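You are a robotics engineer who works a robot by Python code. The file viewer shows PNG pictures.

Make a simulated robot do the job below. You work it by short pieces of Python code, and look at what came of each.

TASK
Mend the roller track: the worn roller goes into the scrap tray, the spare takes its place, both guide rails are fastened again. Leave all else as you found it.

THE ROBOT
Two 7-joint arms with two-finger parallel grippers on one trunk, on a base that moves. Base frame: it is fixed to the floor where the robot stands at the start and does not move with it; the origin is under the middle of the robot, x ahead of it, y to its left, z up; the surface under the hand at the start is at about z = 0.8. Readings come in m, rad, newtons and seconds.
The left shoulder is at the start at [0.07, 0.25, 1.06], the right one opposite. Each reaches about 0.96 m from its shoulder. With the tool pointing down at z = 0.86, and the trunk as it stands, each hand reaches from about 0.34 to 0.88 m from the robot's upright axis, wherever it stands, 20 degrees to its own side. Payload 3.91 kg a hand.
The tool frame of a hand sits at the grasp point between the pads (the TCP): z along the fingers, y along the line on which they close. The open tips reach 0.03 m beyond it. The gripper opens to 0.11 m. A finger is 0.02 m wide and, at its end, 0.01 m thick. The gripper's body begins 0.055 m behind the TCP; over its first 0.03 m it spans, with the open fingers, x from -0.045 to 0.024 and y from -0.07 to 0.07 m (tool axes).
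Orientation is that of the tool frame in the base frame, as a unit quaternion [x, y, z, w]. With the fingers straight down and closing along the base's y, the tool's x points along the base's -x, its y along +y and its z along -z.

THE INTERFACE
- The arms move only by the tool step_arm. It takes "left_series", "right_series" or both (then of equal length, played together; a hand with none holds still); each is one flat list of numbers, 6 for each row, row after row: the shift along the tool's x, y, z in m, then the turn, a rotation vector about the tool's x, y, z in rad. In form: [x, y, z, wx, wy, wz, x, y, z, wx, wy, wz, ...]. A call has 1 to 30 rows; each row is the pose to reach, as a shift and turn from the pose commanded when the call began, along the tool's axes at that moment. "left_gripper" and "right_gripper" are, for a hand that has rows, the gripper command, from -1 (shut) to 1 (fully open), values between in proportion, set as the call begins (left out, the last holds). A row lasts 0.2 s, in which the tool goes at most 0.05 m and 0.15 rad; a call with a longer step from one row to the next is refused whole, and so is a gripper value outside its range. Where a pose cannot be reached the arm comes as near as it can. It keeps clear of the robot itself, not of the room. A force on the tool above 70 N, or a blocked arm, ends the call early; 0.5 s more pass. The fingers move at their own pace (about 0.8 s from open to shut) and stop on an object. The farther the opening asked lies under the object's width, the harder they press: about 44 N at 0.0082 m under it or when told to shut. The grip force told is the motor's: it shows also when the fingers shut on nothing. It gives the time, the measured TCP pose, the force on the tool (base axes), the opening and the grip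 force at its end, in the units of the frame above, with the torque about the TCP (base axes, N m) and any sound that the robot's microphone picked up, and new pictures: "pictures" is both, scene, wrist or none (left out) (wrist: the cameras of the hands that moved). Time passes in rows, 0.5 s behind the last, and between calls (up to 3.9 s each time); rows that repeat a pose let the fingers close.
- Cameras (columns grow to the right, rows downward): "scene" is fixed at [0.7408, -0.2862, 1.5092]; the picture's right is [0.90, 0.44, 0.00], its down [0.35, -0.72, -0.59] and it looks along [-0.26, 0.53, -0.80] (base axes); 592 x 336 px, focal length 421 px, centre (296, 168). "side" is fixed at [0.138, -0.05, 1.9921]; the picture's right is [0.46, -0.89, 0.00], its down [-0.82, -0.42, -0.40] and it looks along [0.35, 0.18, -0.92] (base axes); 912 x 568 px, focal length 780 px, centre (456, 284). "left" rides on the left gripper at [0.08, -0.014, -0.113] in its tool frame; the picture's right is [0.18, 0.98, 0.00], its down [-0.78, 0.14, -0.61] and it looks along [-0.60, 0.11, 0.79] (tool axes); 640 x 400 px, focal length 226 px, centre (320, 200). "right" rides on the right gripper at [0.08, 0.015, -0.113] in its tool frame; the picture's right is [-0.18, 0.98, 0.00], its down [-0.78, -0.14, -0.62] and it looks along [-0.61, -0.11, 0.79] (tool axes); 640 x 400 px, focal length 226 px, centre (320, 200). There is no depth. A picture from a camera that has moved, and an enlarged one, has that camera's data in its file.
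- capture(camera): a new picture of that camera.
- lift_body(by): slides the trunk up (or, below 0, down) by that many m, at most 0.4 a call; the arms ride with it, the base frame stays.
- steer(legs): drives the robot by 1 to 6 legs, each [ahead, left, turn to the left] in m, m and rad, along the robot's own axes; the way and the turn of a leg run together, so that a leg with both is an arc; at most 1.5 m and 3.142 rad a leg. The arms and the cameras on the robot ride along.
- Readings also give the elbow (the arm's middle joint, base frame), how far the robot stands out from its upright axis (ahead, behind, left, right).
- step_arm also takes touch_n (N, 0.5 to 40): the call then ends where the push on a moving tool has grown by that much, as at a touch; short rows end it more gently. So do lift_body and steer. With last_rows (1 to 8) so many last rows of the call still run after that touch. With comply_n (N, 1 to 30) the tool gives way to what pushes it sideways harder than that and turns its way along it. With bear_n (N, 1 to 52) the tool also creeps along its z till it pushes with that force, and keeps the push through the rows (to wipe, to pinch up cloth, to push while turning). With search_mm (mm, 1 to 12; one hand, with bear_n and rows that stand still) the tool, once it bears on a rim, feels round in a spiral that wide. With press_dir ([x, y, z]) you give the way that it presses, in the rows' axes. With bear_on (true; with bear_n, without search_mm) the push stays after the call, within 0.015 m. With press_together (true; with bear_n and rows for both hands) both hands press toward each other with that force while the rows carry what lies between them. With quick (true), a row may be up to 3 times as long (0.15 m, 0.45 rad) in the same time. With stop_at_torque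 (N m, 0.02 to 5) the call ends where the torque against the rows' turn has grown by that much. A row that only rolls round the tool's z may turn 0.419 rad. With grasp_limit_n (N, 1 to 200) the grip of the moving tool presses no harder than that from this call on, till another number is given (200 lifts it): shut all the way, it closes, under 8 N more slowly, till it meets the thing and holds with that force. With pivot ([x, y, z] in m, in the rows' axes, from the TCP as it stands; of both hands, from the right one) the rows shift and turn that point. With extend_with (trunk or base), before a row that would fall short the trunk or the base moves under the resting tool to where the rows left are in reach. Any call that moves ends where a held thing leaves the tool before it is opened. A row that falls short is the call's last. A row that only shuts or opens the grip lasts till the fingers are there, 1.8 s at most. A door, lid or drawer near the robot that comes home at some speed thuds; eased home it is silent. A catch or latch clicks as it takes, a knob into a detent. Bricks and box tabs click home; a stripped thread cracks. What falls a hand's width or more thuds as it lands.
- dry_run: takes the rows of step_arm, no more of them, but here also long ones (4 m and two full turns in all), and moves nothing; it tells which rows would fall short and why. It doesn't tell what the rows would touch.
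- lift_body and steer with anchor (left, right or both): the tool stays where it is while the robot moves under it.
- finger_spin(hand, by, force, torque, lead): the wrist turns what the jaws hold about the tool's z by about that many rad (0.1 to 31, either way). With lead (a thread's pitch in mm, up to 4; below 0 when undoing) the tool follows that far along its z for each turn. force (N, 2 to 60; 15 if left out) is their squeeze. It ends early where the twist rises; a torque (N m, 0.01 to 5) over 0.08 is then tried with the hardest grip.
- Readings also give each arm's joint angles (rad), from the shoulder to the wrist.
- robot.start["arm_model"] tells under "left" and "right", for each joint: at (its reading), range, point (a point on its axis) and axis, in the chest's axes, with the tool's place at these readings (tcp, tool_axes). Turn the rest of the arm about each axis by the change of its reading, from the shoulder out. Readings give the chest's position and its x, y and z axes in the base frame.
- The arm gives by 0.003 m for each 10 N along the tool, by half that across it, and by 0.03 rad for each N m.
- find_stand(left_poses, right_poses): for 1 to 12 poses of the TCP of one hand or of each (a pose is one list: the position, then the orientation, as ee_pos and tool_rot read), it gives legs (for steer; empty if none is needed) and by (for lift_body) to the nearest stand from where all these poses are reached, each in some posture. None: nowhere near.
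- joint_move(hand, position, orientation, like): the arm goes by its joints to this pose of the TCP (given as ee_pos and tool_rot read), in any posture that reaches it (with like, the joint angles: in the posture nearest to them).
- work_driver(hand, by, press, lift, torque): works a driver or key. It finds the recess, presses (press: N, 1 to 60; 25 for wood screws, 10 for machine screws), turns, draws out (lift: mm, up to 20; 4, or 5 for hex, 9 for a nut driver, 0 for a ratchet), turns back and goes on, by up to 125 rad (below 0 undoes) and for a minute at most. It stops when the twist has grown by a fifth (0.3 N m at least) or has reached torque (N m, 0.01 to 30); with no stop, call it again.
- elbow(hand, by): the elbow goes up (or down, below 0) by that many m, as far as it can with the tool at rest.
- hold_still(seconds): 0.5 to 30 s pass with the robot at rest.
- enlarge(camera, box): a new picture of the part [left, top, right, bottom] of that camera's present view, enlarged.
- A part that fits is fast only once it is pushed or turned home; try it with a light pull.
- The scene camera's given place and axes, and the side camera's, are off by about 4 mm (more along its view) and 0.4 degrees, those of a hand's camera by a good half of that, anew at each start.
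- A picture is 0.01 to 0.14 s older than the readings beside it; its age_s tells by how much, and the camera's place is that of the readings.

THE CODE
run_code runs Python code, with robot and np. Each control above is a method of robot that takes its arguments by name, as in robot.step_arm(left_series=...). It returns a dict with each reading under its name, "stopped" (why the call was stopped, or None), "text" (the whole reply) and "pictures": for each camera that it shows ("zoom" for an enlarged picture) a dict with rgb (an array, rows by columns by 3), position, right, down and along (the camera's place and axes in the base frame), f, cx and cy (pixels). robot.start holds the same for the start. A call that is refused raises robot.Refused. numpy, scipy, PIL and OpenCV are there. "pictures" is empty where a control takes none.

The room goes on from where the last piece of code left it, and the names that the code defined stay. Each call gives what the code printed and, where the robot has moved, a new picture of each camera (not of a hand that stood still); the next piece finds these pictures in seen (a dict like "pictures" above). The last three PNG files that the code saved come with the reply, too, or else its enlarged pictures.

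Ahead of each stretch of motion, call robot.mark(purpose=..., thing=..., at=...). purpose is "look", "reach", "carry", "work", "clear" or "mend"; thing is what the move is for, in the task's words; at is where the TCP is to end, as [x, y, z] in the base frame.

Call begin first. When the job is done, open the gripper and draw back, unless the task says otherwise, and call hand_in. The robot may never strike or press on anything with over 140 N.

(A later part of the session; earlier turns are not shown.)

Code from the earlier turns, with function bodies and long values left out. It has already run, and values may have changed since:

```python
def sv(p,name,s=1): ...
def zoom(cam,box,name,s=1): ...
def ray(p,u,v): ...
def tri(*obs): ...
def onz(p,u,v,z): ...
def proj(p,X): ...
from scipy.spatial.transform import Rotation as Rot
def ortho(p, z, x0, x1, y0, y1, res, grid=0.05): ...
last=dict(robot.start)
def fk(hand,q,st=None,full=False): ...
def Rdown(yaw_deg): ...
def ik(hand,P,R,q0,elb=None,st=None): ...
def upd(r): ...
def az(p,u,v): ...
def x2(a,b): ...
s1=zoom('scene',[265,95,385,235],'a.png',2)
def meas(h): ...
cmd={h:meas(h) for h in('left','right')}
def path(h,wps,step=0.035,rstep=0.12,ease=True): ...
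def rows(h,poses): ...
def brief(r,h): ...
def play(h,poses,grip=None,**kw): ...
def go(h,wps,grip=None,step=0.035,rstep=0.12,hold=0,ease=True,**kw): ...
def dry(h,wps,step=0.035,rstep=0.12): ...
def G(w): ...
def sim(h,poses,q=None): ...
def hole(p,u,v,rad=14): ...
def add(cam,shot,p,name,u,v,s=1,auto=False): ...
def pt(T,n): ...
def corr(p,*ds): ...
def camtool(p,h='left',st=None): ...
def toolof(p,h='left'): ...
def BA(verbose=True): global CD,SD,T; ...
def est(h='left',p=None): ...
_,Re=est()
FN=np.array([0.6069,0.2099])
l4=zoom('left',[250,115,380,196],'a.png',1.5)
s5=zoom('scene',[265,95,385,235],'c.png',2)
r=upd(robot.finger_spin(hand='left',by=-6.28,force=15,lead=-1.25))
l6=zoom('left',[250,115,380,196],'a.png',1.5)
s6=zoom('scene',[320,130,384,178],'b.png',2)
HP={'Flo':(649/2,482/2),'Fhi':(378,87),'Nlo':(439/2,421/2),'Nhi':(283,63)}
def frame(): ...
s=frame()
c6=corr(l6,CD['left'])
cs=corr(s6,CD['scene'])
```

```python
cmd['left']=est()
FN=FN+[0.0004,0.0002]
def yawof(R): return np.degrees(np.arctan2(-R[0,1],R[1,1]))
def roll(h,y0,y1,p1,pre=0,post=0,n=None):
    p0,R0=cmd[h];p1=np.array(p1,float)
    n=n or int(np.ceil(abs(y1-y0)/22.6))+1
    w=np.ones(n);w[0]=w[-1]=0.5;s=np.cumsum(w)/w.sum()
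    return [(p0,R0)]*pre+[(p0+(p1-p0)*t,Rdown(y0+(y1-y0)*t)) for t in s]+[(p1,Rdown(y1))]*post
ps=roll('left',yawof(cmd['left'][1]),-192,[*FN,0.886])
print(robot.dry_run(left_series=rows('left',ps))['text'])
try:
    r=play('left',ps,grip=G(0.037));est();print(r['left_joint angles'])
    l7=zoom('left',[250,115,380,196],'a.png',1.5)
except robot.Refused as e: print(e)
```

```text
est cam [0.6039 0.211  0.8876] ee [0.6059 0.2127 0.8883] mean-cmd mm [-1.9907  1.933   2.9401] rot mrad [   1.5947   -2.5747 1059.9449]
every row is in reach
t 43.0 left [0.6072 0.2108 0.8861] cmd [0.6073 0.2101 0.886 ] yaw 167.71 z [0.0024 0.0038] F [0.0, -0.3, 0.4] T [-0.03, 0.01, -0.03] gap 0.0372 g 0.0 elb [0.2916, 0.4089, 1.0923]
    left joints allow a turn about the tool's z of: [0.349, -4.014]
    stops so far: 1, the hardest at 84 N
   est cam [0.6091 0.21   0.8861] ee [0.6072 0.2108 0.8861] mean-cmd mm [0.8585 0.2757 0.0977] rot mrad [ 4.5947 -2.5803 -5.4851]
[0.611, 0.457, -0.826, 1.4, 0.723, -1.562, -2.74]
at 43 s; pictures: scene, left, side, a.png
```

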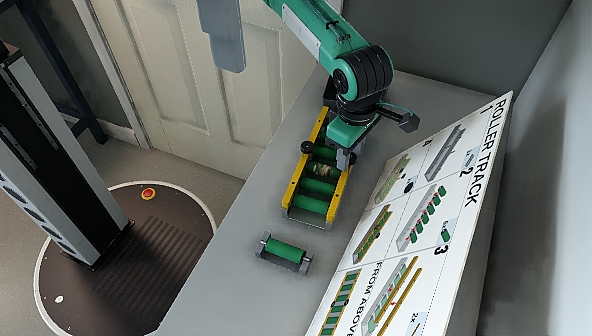

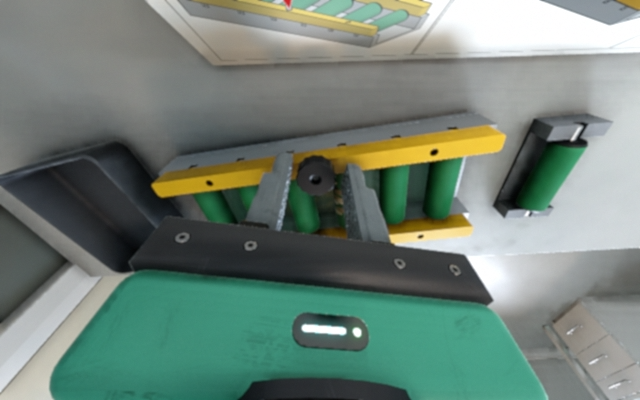

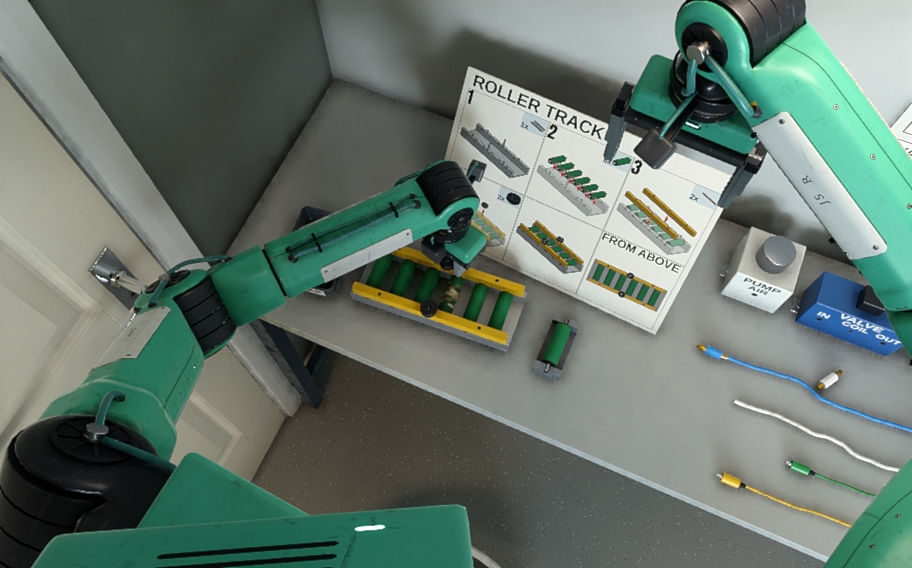

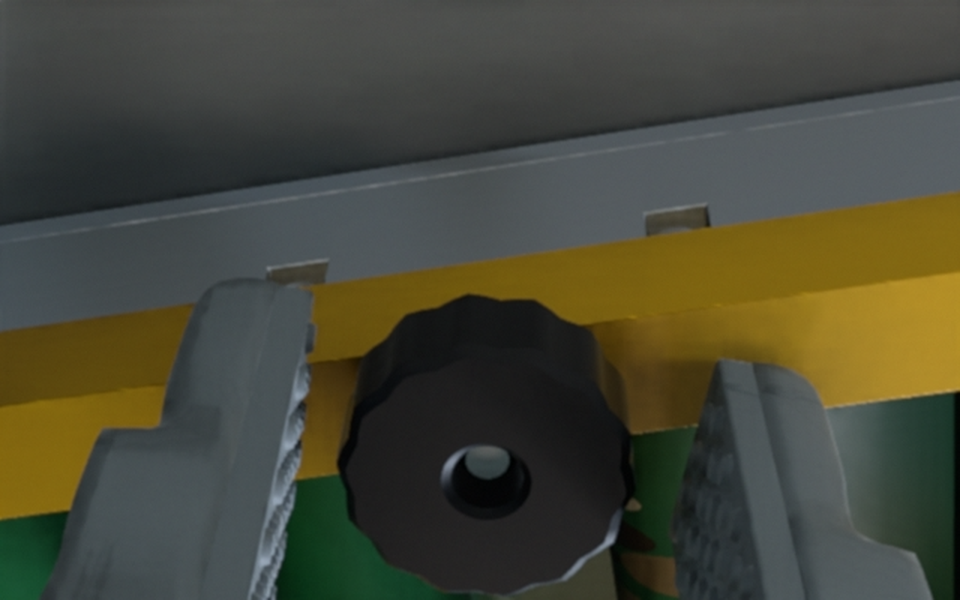

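```python
def tiltfix(h,rv): cmd[h]=(cmd[h][0],Rot.from_rotvec(np.array(rv)/1000).as_matrix()@cmd[h][1])
tiltfix('left',[3,-1.7,-3.5])
cmd['left']=(cmd['left'][0]+[0.0003,0,0],cmd['left'][1])
FN=np.array([0.6072,0.2111])
zc=0.886
def stroke_undo(C,z,y0,y1,pull=0.0008):
    dz=(y1-y0)/360*0.001
    a=(np.array([*C,z]),Rdown(y0));keep=cmd['left'];cmd['left']=a
    ps=roll('left',y0,y1,[*C,z+dz],pre=4)+[(np.array([*C,z+dz+pull]),Rdown(y1))]*4
    cmd['left']=keep
    t=robot.dry_run(left_series=rows('left',ps))['text']
    if 'every row' not in t: print(t);return None,z
    r=play('left',ps,grip=-1,grasp_limit_n=20)
    return r,z+dz
r,zc=stroke_undo(FN,zc,-192,78)
print(r['left_joint angles'],r.keys());est()
l8=zoom('left',[250,115,380,196],'a.png',1.5);frame();
```

```text
left hand would fall short: row 13, 14, 15, 16, 17, 18, 19, 20, 21 (row 13: joint 7 at its end (1 is at the shoulder); short by 0.0 m and 2.339 rad; another posture of the arm reaches the last pose; with extend_with the robot looks for a place from which the rows are in reach)
Traceback (most recent call last):
  File "code24", line 17, in <module>
    print(r['left_joint angles'],r.keys());est()
          ~^^^^^^^^^^^^^^^^^^^^^
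TypeError: 'NoneType' object is not subscriptable
at 43 s; pictures: scene, side
```

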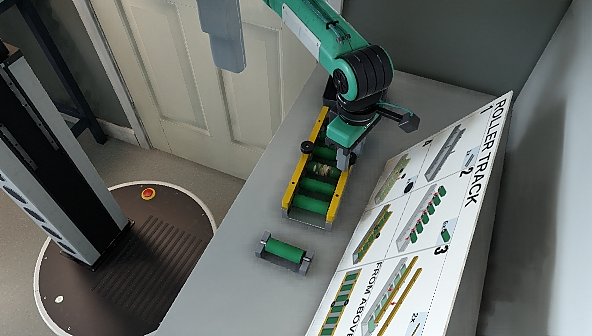

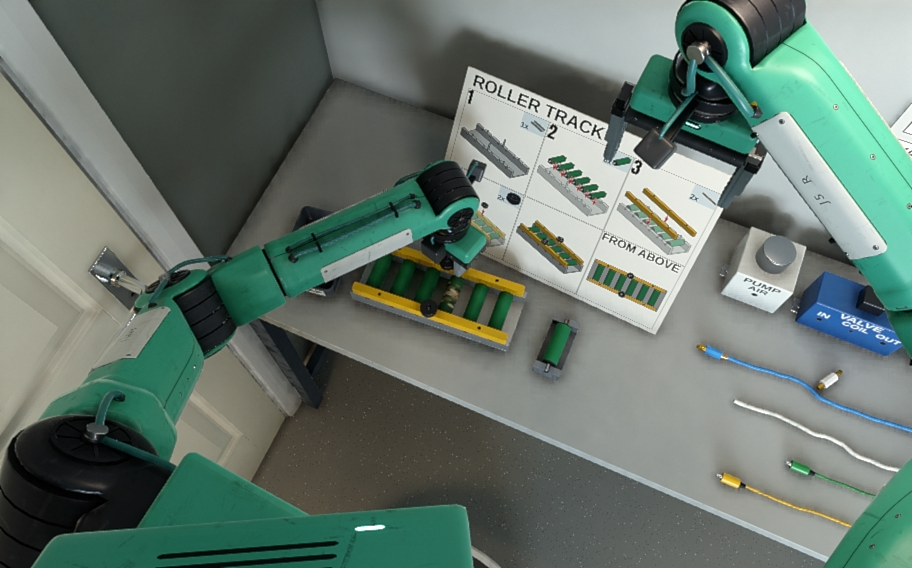

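```python
def rows(h,poses):
    p0,R0=cmd[h];out=[];pv=np.zeros(3)
    for p,R in poses:
        v=Rot.from_matrix(R0.T@R).as_rotvec();n=np.linalg.norm(v)
        if n>1e-6:
            v2=v-2*np.pi*v/n
            if np.linalg.norm(v2-pv)<np.linalg.norm(v-pv): v=v2
        pv=v;out+=list(R0.T@(p-p0))+list(v)
    return [float(x) for x in out]
r,zc=stroke_undo(FN,zc,-192,78)
if r:
    print(r['left_joint angles'],r.keys());est()
    l8=zoom('left',[250,115,380,196],'a.png',1.5);frame();
```

```text
t 47.3 left [0.6077 0.2127 0.886 ] cmd [0.6072 0.2111 0.8876] yaw 78.23 z [-0.0016 -0.0013] F [-0.6, 1.8, -2.0] T [0.01, -0.05, 0.03] gap 0.026 g 16.5 elb [0.2362, 0.1844, 1.0277]
    left_mean force: [0.03, 2.2, -1.8]
    right_mean force: [-0.04, 0.18, 0.04]
    left joints allow a turn about the tool's z of: [5.061, 0.0]
    stops so far: 1, the hardest at 84 N
[0.384, -0.171, 0.124, 1.398, -0.206, -1.761, 1.276] dict_keys(['stopped', 'text', 'clock', 'left_ee_pos', 'left_tool_rot', 'left_contact_force', 'left_mean force', 'left_ft_torque', 'left_finger_gap', 'left_grasp_force', 'left_joint angles', 'left_elbow', 'right_ee_pos', 'right_tool_rot', 'right_contact_force', 'right_mean force', 'right_ft_torque', 'right_finger_gap', 'right_grasp_force', 'right_joint angles', 'right_elbow', "left joints allow a turn about the tool's z of", 'trunk travel left (down, up)', 'robot x, y, heading', 'stands out', 'chest position', 'chest axes', 'stops so far', 'pictures'])
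   est cam [0.608  0.211  0.8868] ee [0.6077 0.2127 0.886 ] mean-cmd mm [ 0.6739  0.7703 -1.1435] rot mrad [-0.5162  1.8365  2.4791]
Flo [0.8 0.4]  Fhi [-2.9  0.8]  Nlo [0.5 0.1]  Nhi [0.1 0.4]
at 47 s; pictures: scene, left, side, a.png, f.png
```

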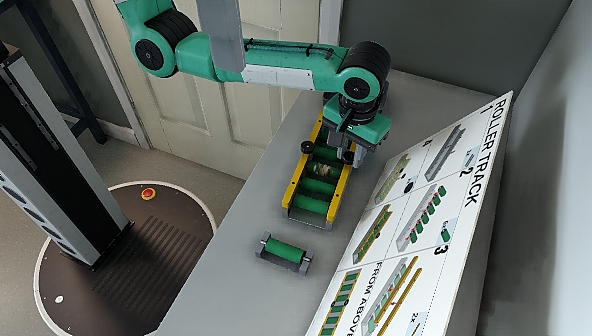

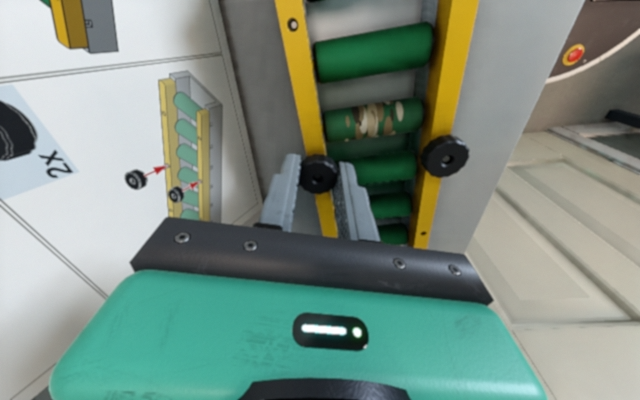

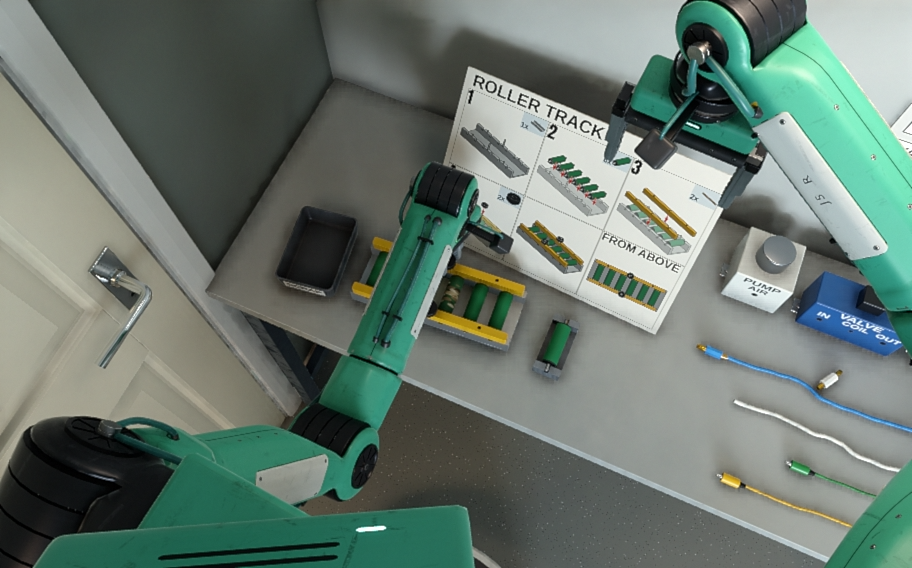

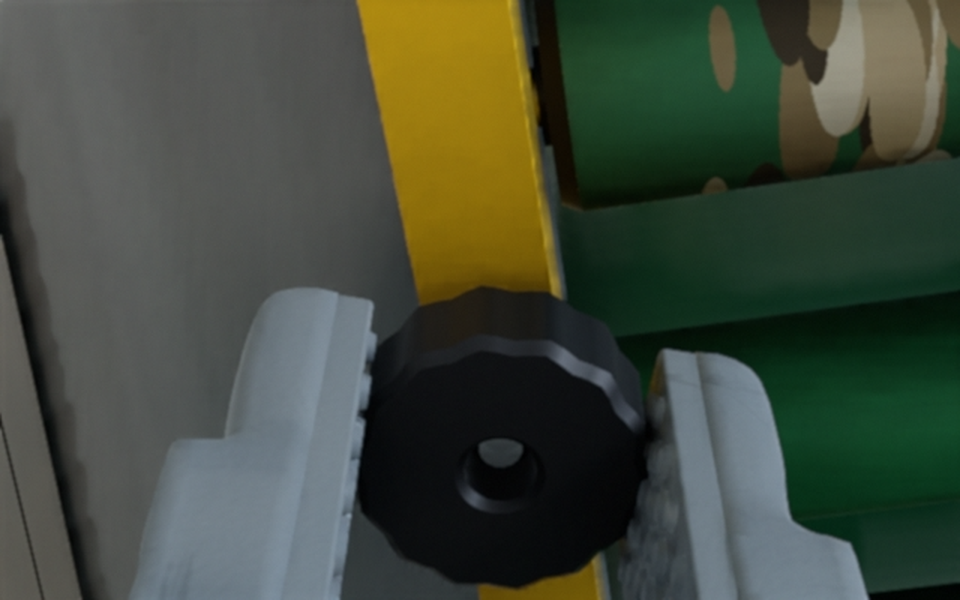

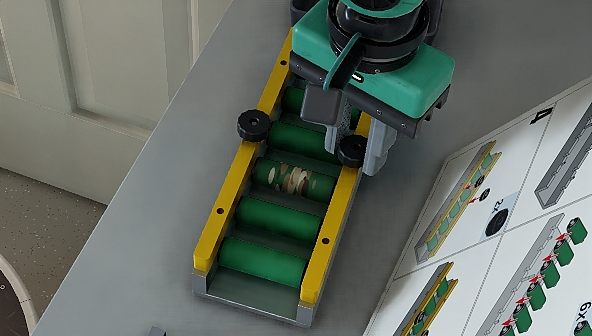

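```python
import io,contextlib
def quiet(f,*a,**k):
    with contextlib.redirect_stdout(io.StringIO()) as b: out=f(*a,**k)
    quiet.log=b.getvalue();return out
turns=(8+360+270)/360;ycur=78
def undo_loop(C,nmax,y0=-150,y1=90):
    global zc,turns,ycur
    for i in range(nmax):
        if ycur!=y0:
            r=quiet(play,'left',roll('left',ycur,y0,[*C,zc],pre=2),grip=G(0.037));ycur=y0
            eb=r['left_elbow']
            if r['stopped'] or eb[1]>0.40: print(quiet.log);return
        else: eb=last['left_elbow']
        r,zc=quiet(stroke_undo,C,zc,y0,y1,0.001)
        if r is None or r['stopped']: print(quiet.log);return
        ycur=y1;turns+=(y1-y0)/360;F=r['left_mean force']
        print('turns %.2f'%turns,'z %.4f'%zc,r['left_ee_pos'],F,r['left_ft_torque'],r['left_finger_gap'],eb,r['clock'])
        if F[2]>-0.9 or np.hypot(*F[:2])>5: return
undo_loop(FN,5)
est();l8=zoom('left',[250,115,380,196],'a.png',1.5);frame();s6=zoom('scene',[320,130,384,178],'b.png',2)
```

```text
t 50.8 left [0.6074 0.2122 0.8861] cmd [0.6072 0.2111 0.8868] yaw -149.62 z [-0.0028 -0.0049] F [0.4, 0.5, -0.6] T [-0.03, 0.0, -0.04] gap 0.0373 g 0.1 elb [0.2929, 0.4131, 1.0958]
    left joints allow a turn about the tool's z of: [1.047, -4.014]
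    stops so far: 1, the hardest at 84 N

   est cam [0.6075 0.2106 0.8872] ee [0.6074 0.2122 0.8861] mean-cmd mm [ 0.2302  0.2878 -0.1037] rot mrad [-6.3019  2.9255  4.6045]
Flo [0.8 0.4]  Fhi [-1.9  4.5]  Nlo [0.5 0.1]  Nhi [0.  0.3]
at 51 s; pictures: scene, left, side, a.png, f.png, b.png
```

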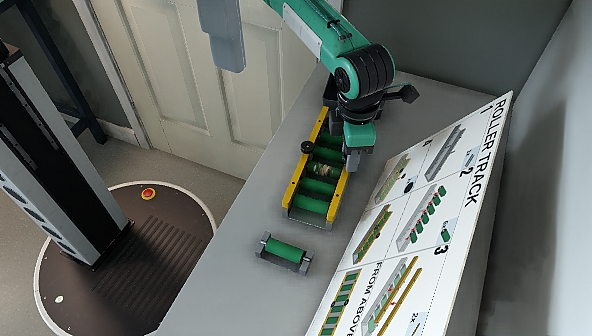

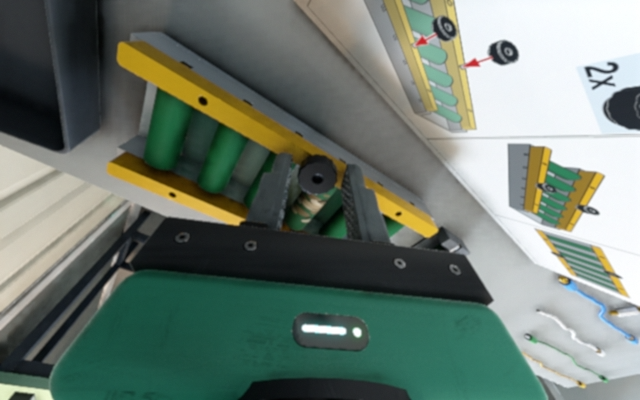

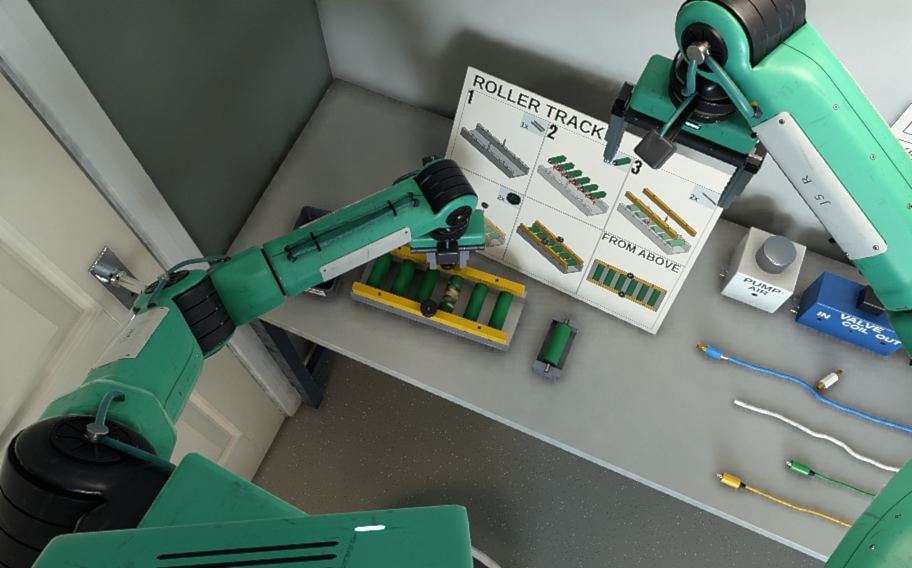

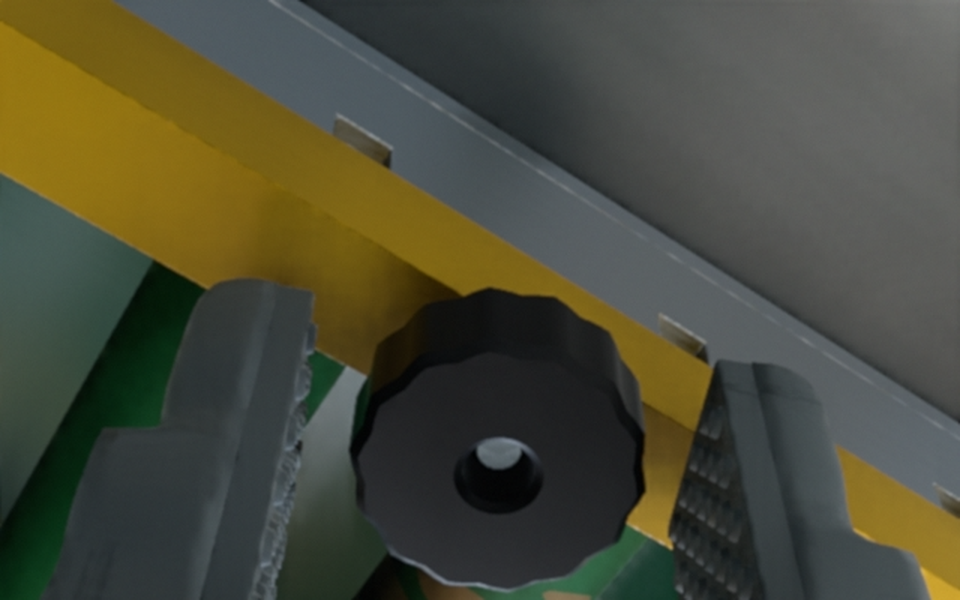

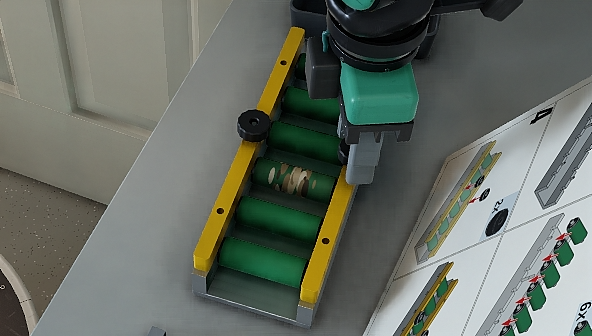

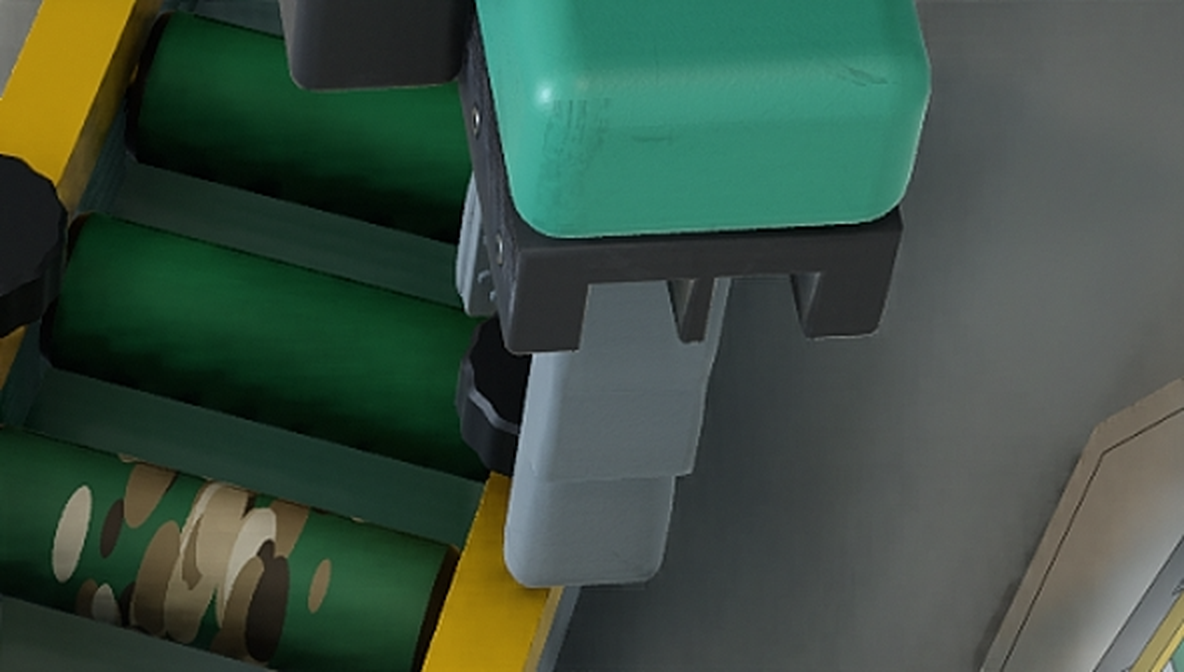

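```python
print(last['stands out'])
def undo_loop(C,nmax,y0=-150,y1=66):
    global zc,turns,ycur
    for i in range(nmax):
        if ycur!=y0:
            r=quiet(play,'left',roll('left',ycur,y0,[*C,zc],pre=2),grip=G(0.037));ycur=y0
            eb=r['left_elbow']
            if r['stopped'] or eb[1]>0.435: print(quiet.log);return
        else: eb=last['left_elbow']
        r,zc=quiet(stroke_undo,C,zc,y0,y1,0.001)
        if r is None or r['stopped']: print(quiet.log);return
        ycur=y1;turns+=(y1-y0)/360;F=r['left_mean force']
        print('turns %.2f'%turns,'z %.4f'%zc,r['left_ee_pos'],F,r['left_ft_torque'],r['left_finger_gap'],eb,r['clock'])
        if F[2]>-0.9 or np.hypot(*F[:2])>5: return
def frame():
    s=robot.enlarge(camera='scene',box=[265,95,385,235])['pictures']['zoom'];c=corr(s,CD['scene'])
    for n,(u,v) in HP.items():
        try: print(n,(onz(c,*hole(s,u,v,9),T[5])-onz(c,*hole(s1,u,v,9),T[5]))[:2]*1000,end='  ')
        except Exception as e: print(n,'hidden',end='  ')
    print();return s
undo_loop(FN,6)
est();frame();l8=zoom('left',[250,115,380,196],'a.png',1.5);s6=zoom('scene',[320,130,384,178],'b.png',2)
```

```text
[0.694, 0.29, 0.502, 0.437]
turns 2.37 z 0.8874 [0.608, 0.213, 0.8865] [2.21, 1.98, -1.9] [0.14, 0.03, -0.03] 0.0268 [0.2929, 0.4131, 1.0958] 55.4
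turns 2.97 z 0.8880 [0.6076, 0.2121, 0.8875] [3.47, 1.86, -1.13] [0.15, 0.02, 0.02] 0.0264 [0.2903, 0.4093, 1.096] 63.4
turns 3.57 z 0.8886 [0.6077, 0.2113, 0.8887] [0.39, 3.51, -0.74] [0.12, -0.02, -0.04] 0.026 [0.2901, 0.4105, 1.0963] 72.5
   est cam [0.607  0.2108 0.8893] ee [0.6077 0.2113 0.8887] mean-cmd mm [ 0.1625 -0.0362 -0.5553] rot mrad [ 3.0355 -1.0518  4.476 ]
Flo [1.5 0.9]  Fhi [0.5 0.2]  Nlo [1.6 0.3]  Nhi [0.7 0.5]
at 72 s; pictures: scene, left, side, a.png, b.png
```

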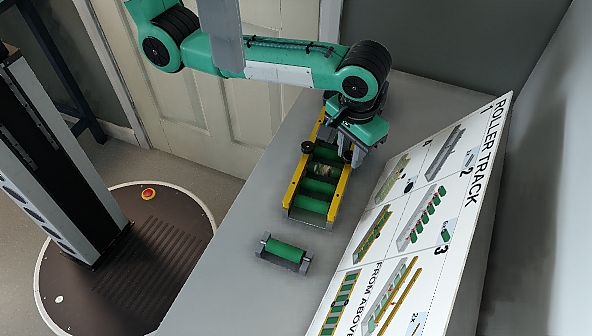

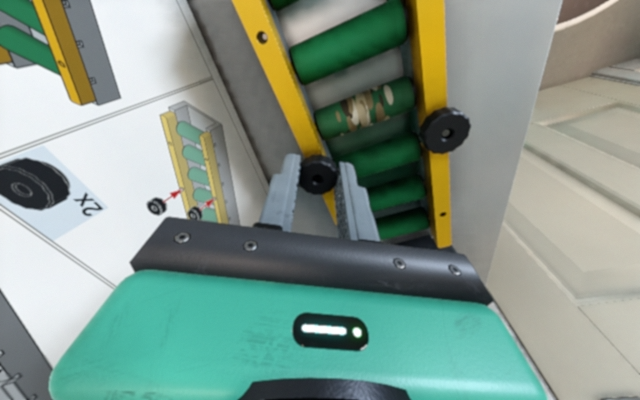

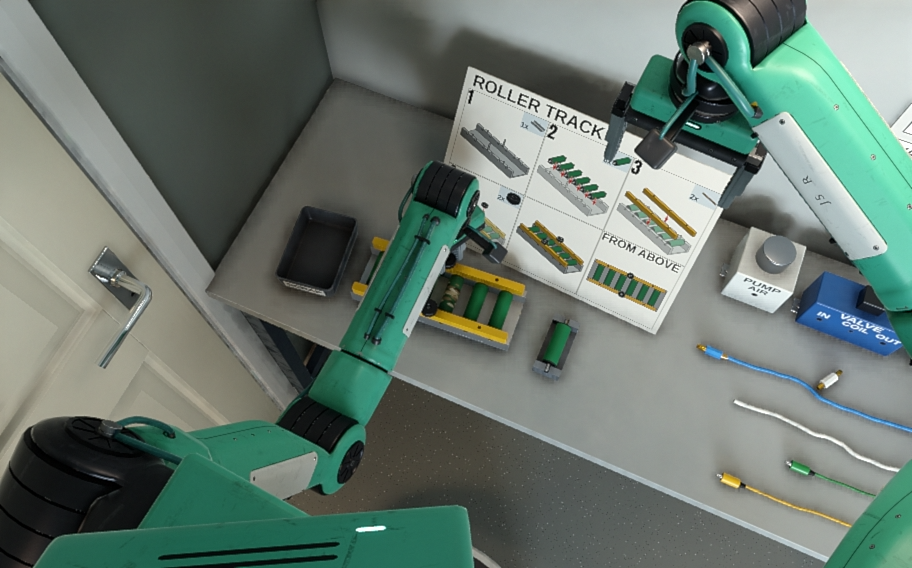

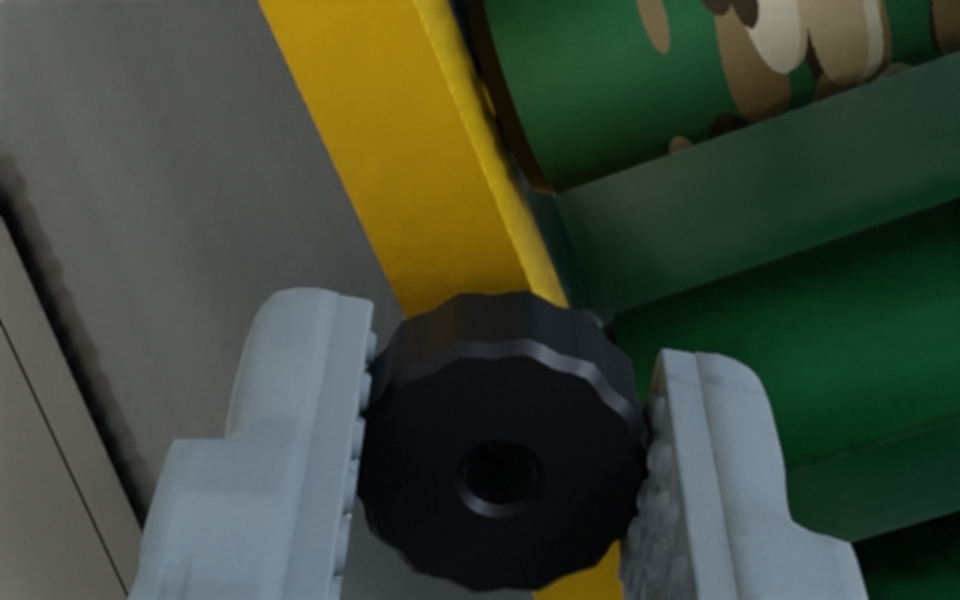

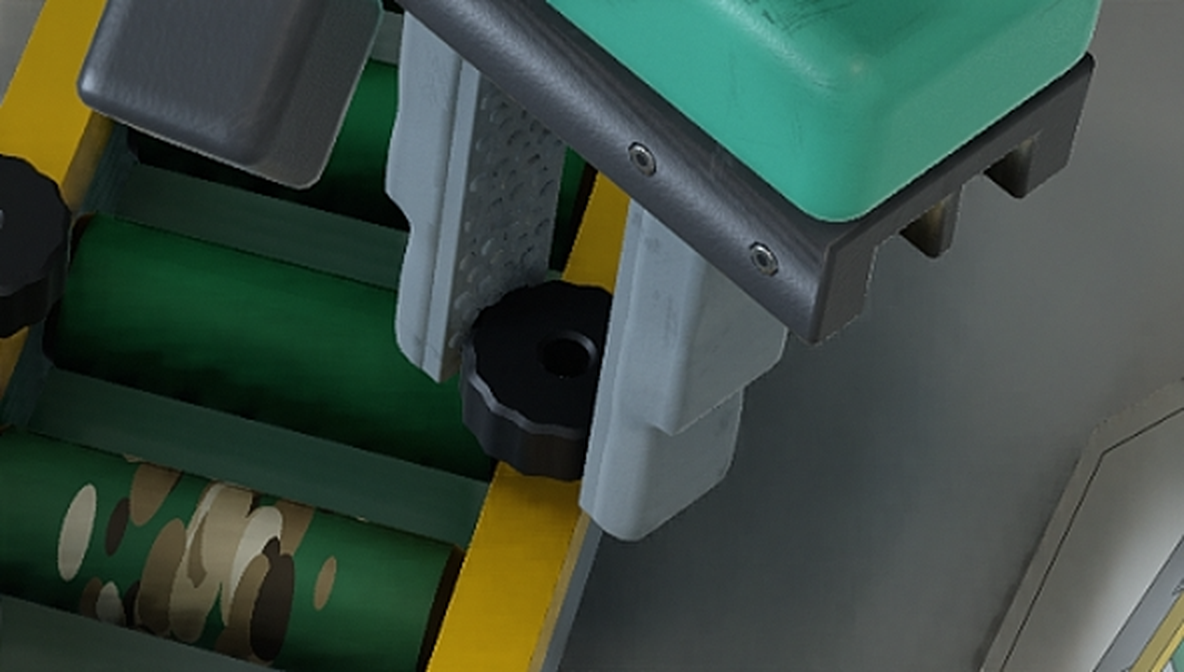

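```python
FN=FN+[0.0002,0.0003]
r=play('left',[(np.array([*FN,zc+0.0025]),Rdown(66))]*4);est()
l8=zoom('left',[250,115,380,196],'a.png',1.5);s6=zoom('scene',[320,130,384,178],'b.png',2)
```

```text
t 73.3 left [0.6065 0.2121 0.8907] cmd [0.6074 0.2114 0.8911] yaw 66.33 z [0.0006 0.0028] F [1.4, 3.8, -1.4] T [0.09, -0.04, 0.03] gap 0.026 g 20.1 elb [0.2368, 0.1998, 1.0253]
    left_mean force: [1.08, 3.38, -1.92]
    right_mean force: [-0.08, 0.26, -0.17]
    left joints allow a turn about the tool's z of: [4.887, -0.175]
    stops so far: 1, the hardest at 84 N
   est cam [0.6064 0.2101 0.8902] ee [0.6065 0.2121 0.8907] mean-cmd mm [-0.9394 -0.2974 -0.5805] rot mrad [ 2.8207 -0.6247  5.1592]
at 73 s; pictures: scene, side, a.png, b.png
```

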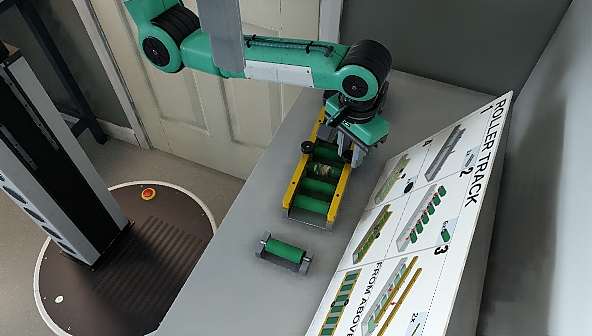

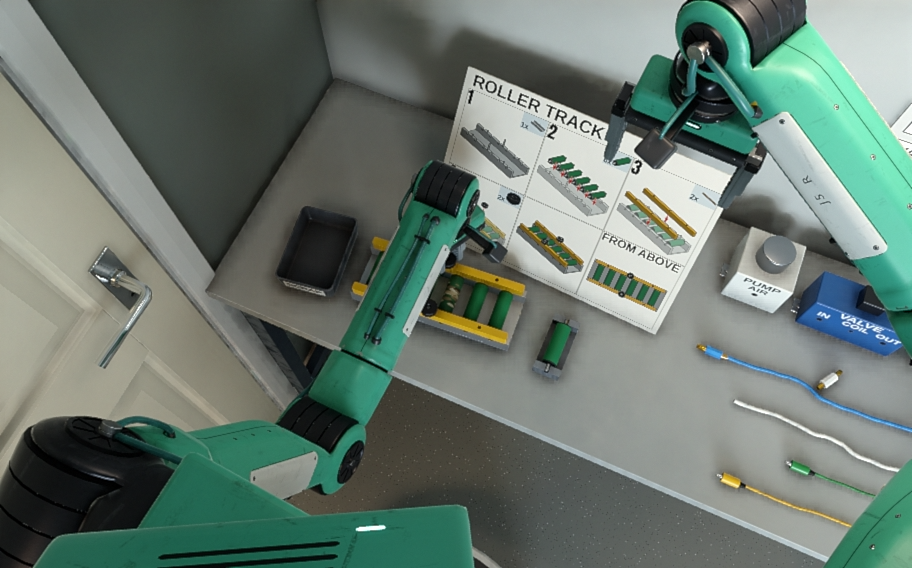

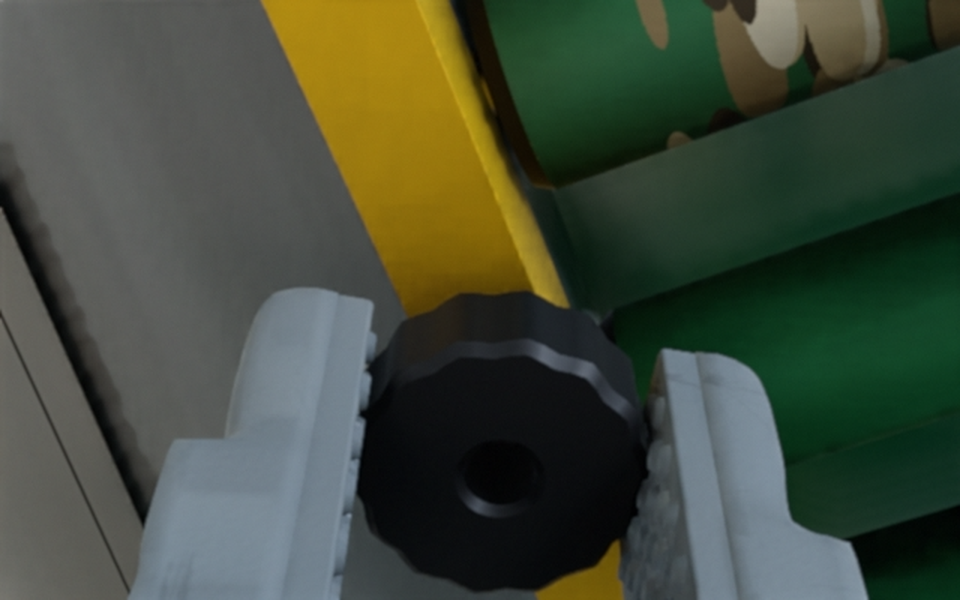

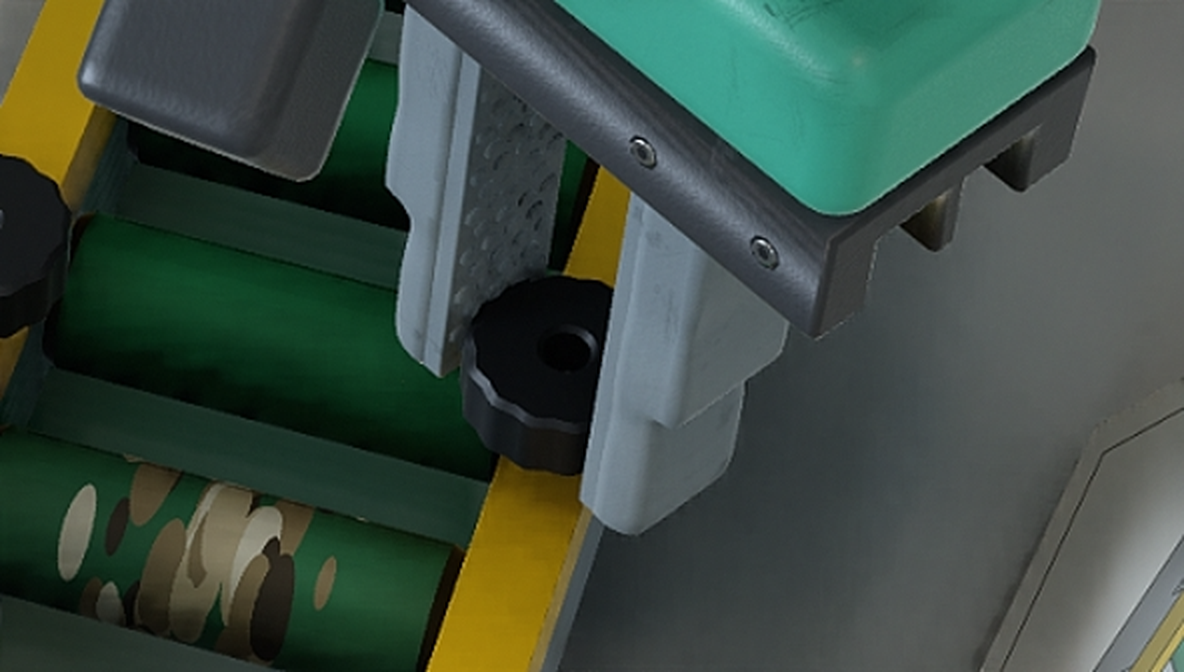

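```python
FN=FN+[0.0002,0.0006]
N1=np.array([0.478,-0.035])
robot.mark(purpose='carry',thing='far thumb nut',at=[*N1,0.836])
w=[([*FN,0.893],Rdown(66),0.002),([*FN,0.903],Rdown(66),0.005)]
r=go('left',w,ease=False);frame()
if abs(r['left_contact_force'][2])<1.8:
    w=[([*FN,0.915],Rdown(64),0.015),([0.50,0.04,0.905],Rdown(20)),([*N1,0.865],Rdown(0)),([*N1,0.842],Rdown(0),0.012)]
    ps=path('left',w);t=robot.dry_run(left_series=rows('left',ps))['text'];print(t)
    if 'every row' in t:
        r=play('left',ps);est();print(r['left_joint angles'])
        l8=zoom('left',[250,115,380,196],'a.png',1.5);s6=zoom('scene',[200,215,300,275],'b.png',2)
```

```text
t 74.7 left [0.6071 0.2104 0.9037] cmd [0.6076 0.212  0.903 ] yaw 66.17 z [0. 0.] F [-0.6, 0.6, -1.1] T [-0.01, 0.0, 0.02] gap 0.026 g 20.6 elb [0.2383, 0.1985, 1.0261]
    left joints allow a turn about the tool's z of: [4.887, -0.175]
    stops so far: 1, the hardest at 84 N
Flo [1.5 0.9]  Fhi hidden  Nlo [1.6 0.3]  Nhi [3.7 0.7]  
every row is in reach
t 78.7 left [ 0.4777 -0.0356  0.843 ] cmd [ 0.478 -0.035  0.842] yaw 0.34 z [-0.002 -0.002] F [0.6, 0.3, -0.3] T [-0.02, 0.05, 0.01] gap 0.026 g 20.2 elb [0.1821, 0.1867, 1.0038]
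    left joints allow a turn about the tool's z of: [4.363, -0.175]
    stops so far: 1, the hardest at 84 N
   est cam [ 0.4797 -0.0366  0.8417] ee [ 0.4777 -0.0356  0.843 ] mean-cmd mm [ 0.711  -1.0891  0.3495] rot mrad [-1.4941  0.9173  6.3518]
[0.243, -0.122, -0.634, 1.435, 0.047, -1.7, 0.658]
at 79 s; pictures: scene, left, side, a.png, b.png
```

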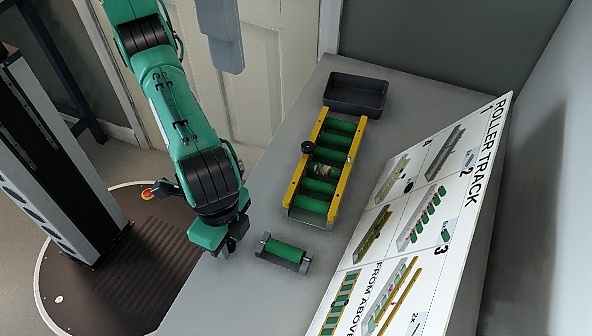

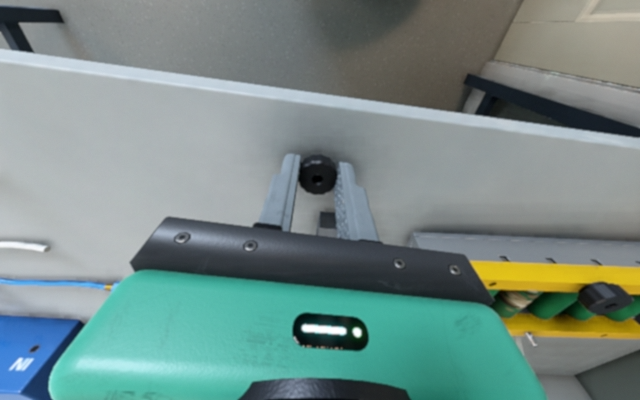

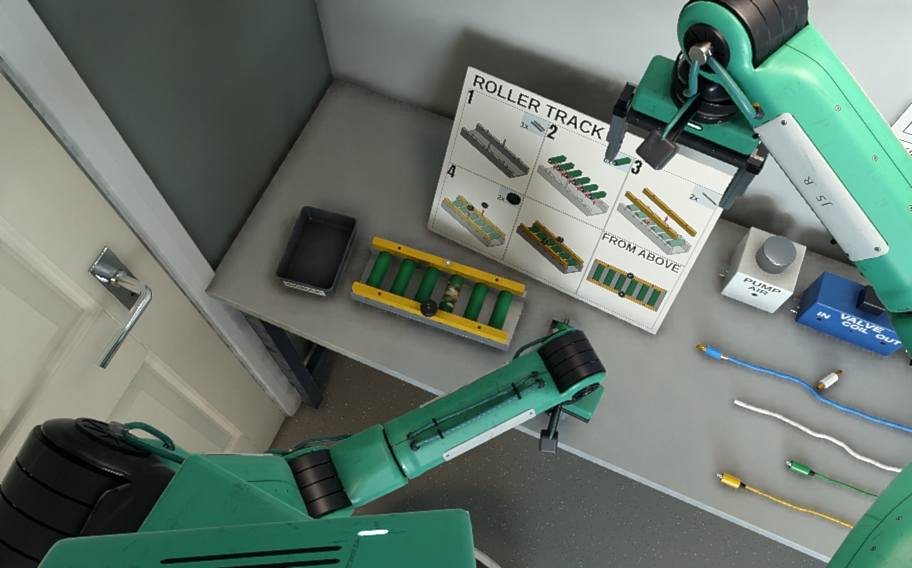

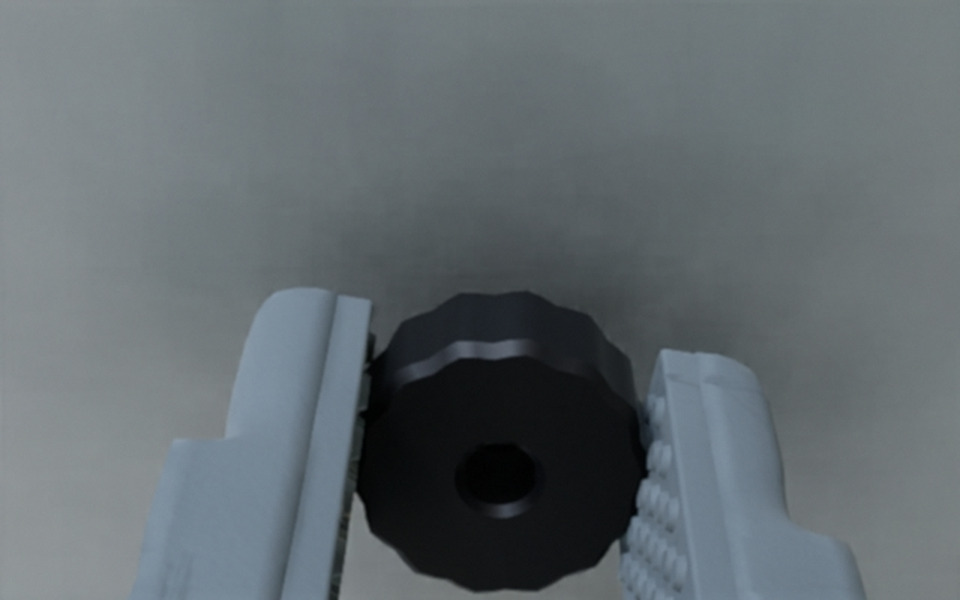

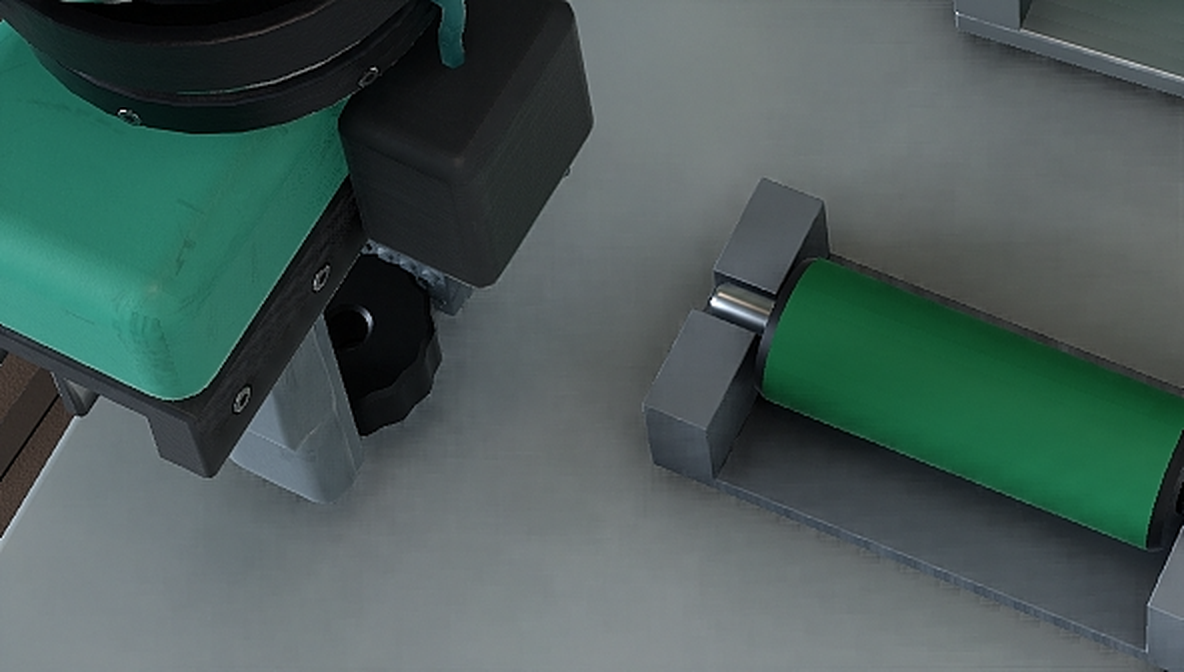

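```python
sd1=zoom('side',[340,225,540,355],'a.png',1.3)
l9=zoom('left',[500,270,640,358],'b.png',1.5)
r=go('left',[([*N1,0.834],Rdown(0))],step=0.003,hold=2,ease=False);est();frame();
```

```text
t 79.8 left [ 0.478  -0.0358  0.8343] cmd [ 0.478 -0.035  0.834] yaw 0.34 z [-0.002 -0.002] F [-0.3, 0.0, 0.1] T [0.02, -0.01, 0.0] gap 0.026 g 20.1 elb [0.1801, 0.1878, 1.0028]
    left_mean force: [-0.04, -0.44, -0.12]
    right_mean force: [-0.27, 0.21, 0.5]
    left joints allow a turn about the tool's z of: [4.363, -0.175]
    stops so far: 1, the hardest at 84 N
   est cam [ 0.4786 -0.0376  0.8358] ee [ 0.478  -0.0358  0.8343] mean-cmd mm [ 0.2784 -1.6754  1.0359] rot mrad [-2.0363  0.3631  6.0321]
Flo [1.5 0.9]  Fhi [0.2 0.8]  Nlo [1.6 0.3]  Nhi [0.5 0.5]
at 80 s; pictures: scene, left, side, a.png, b.png
```

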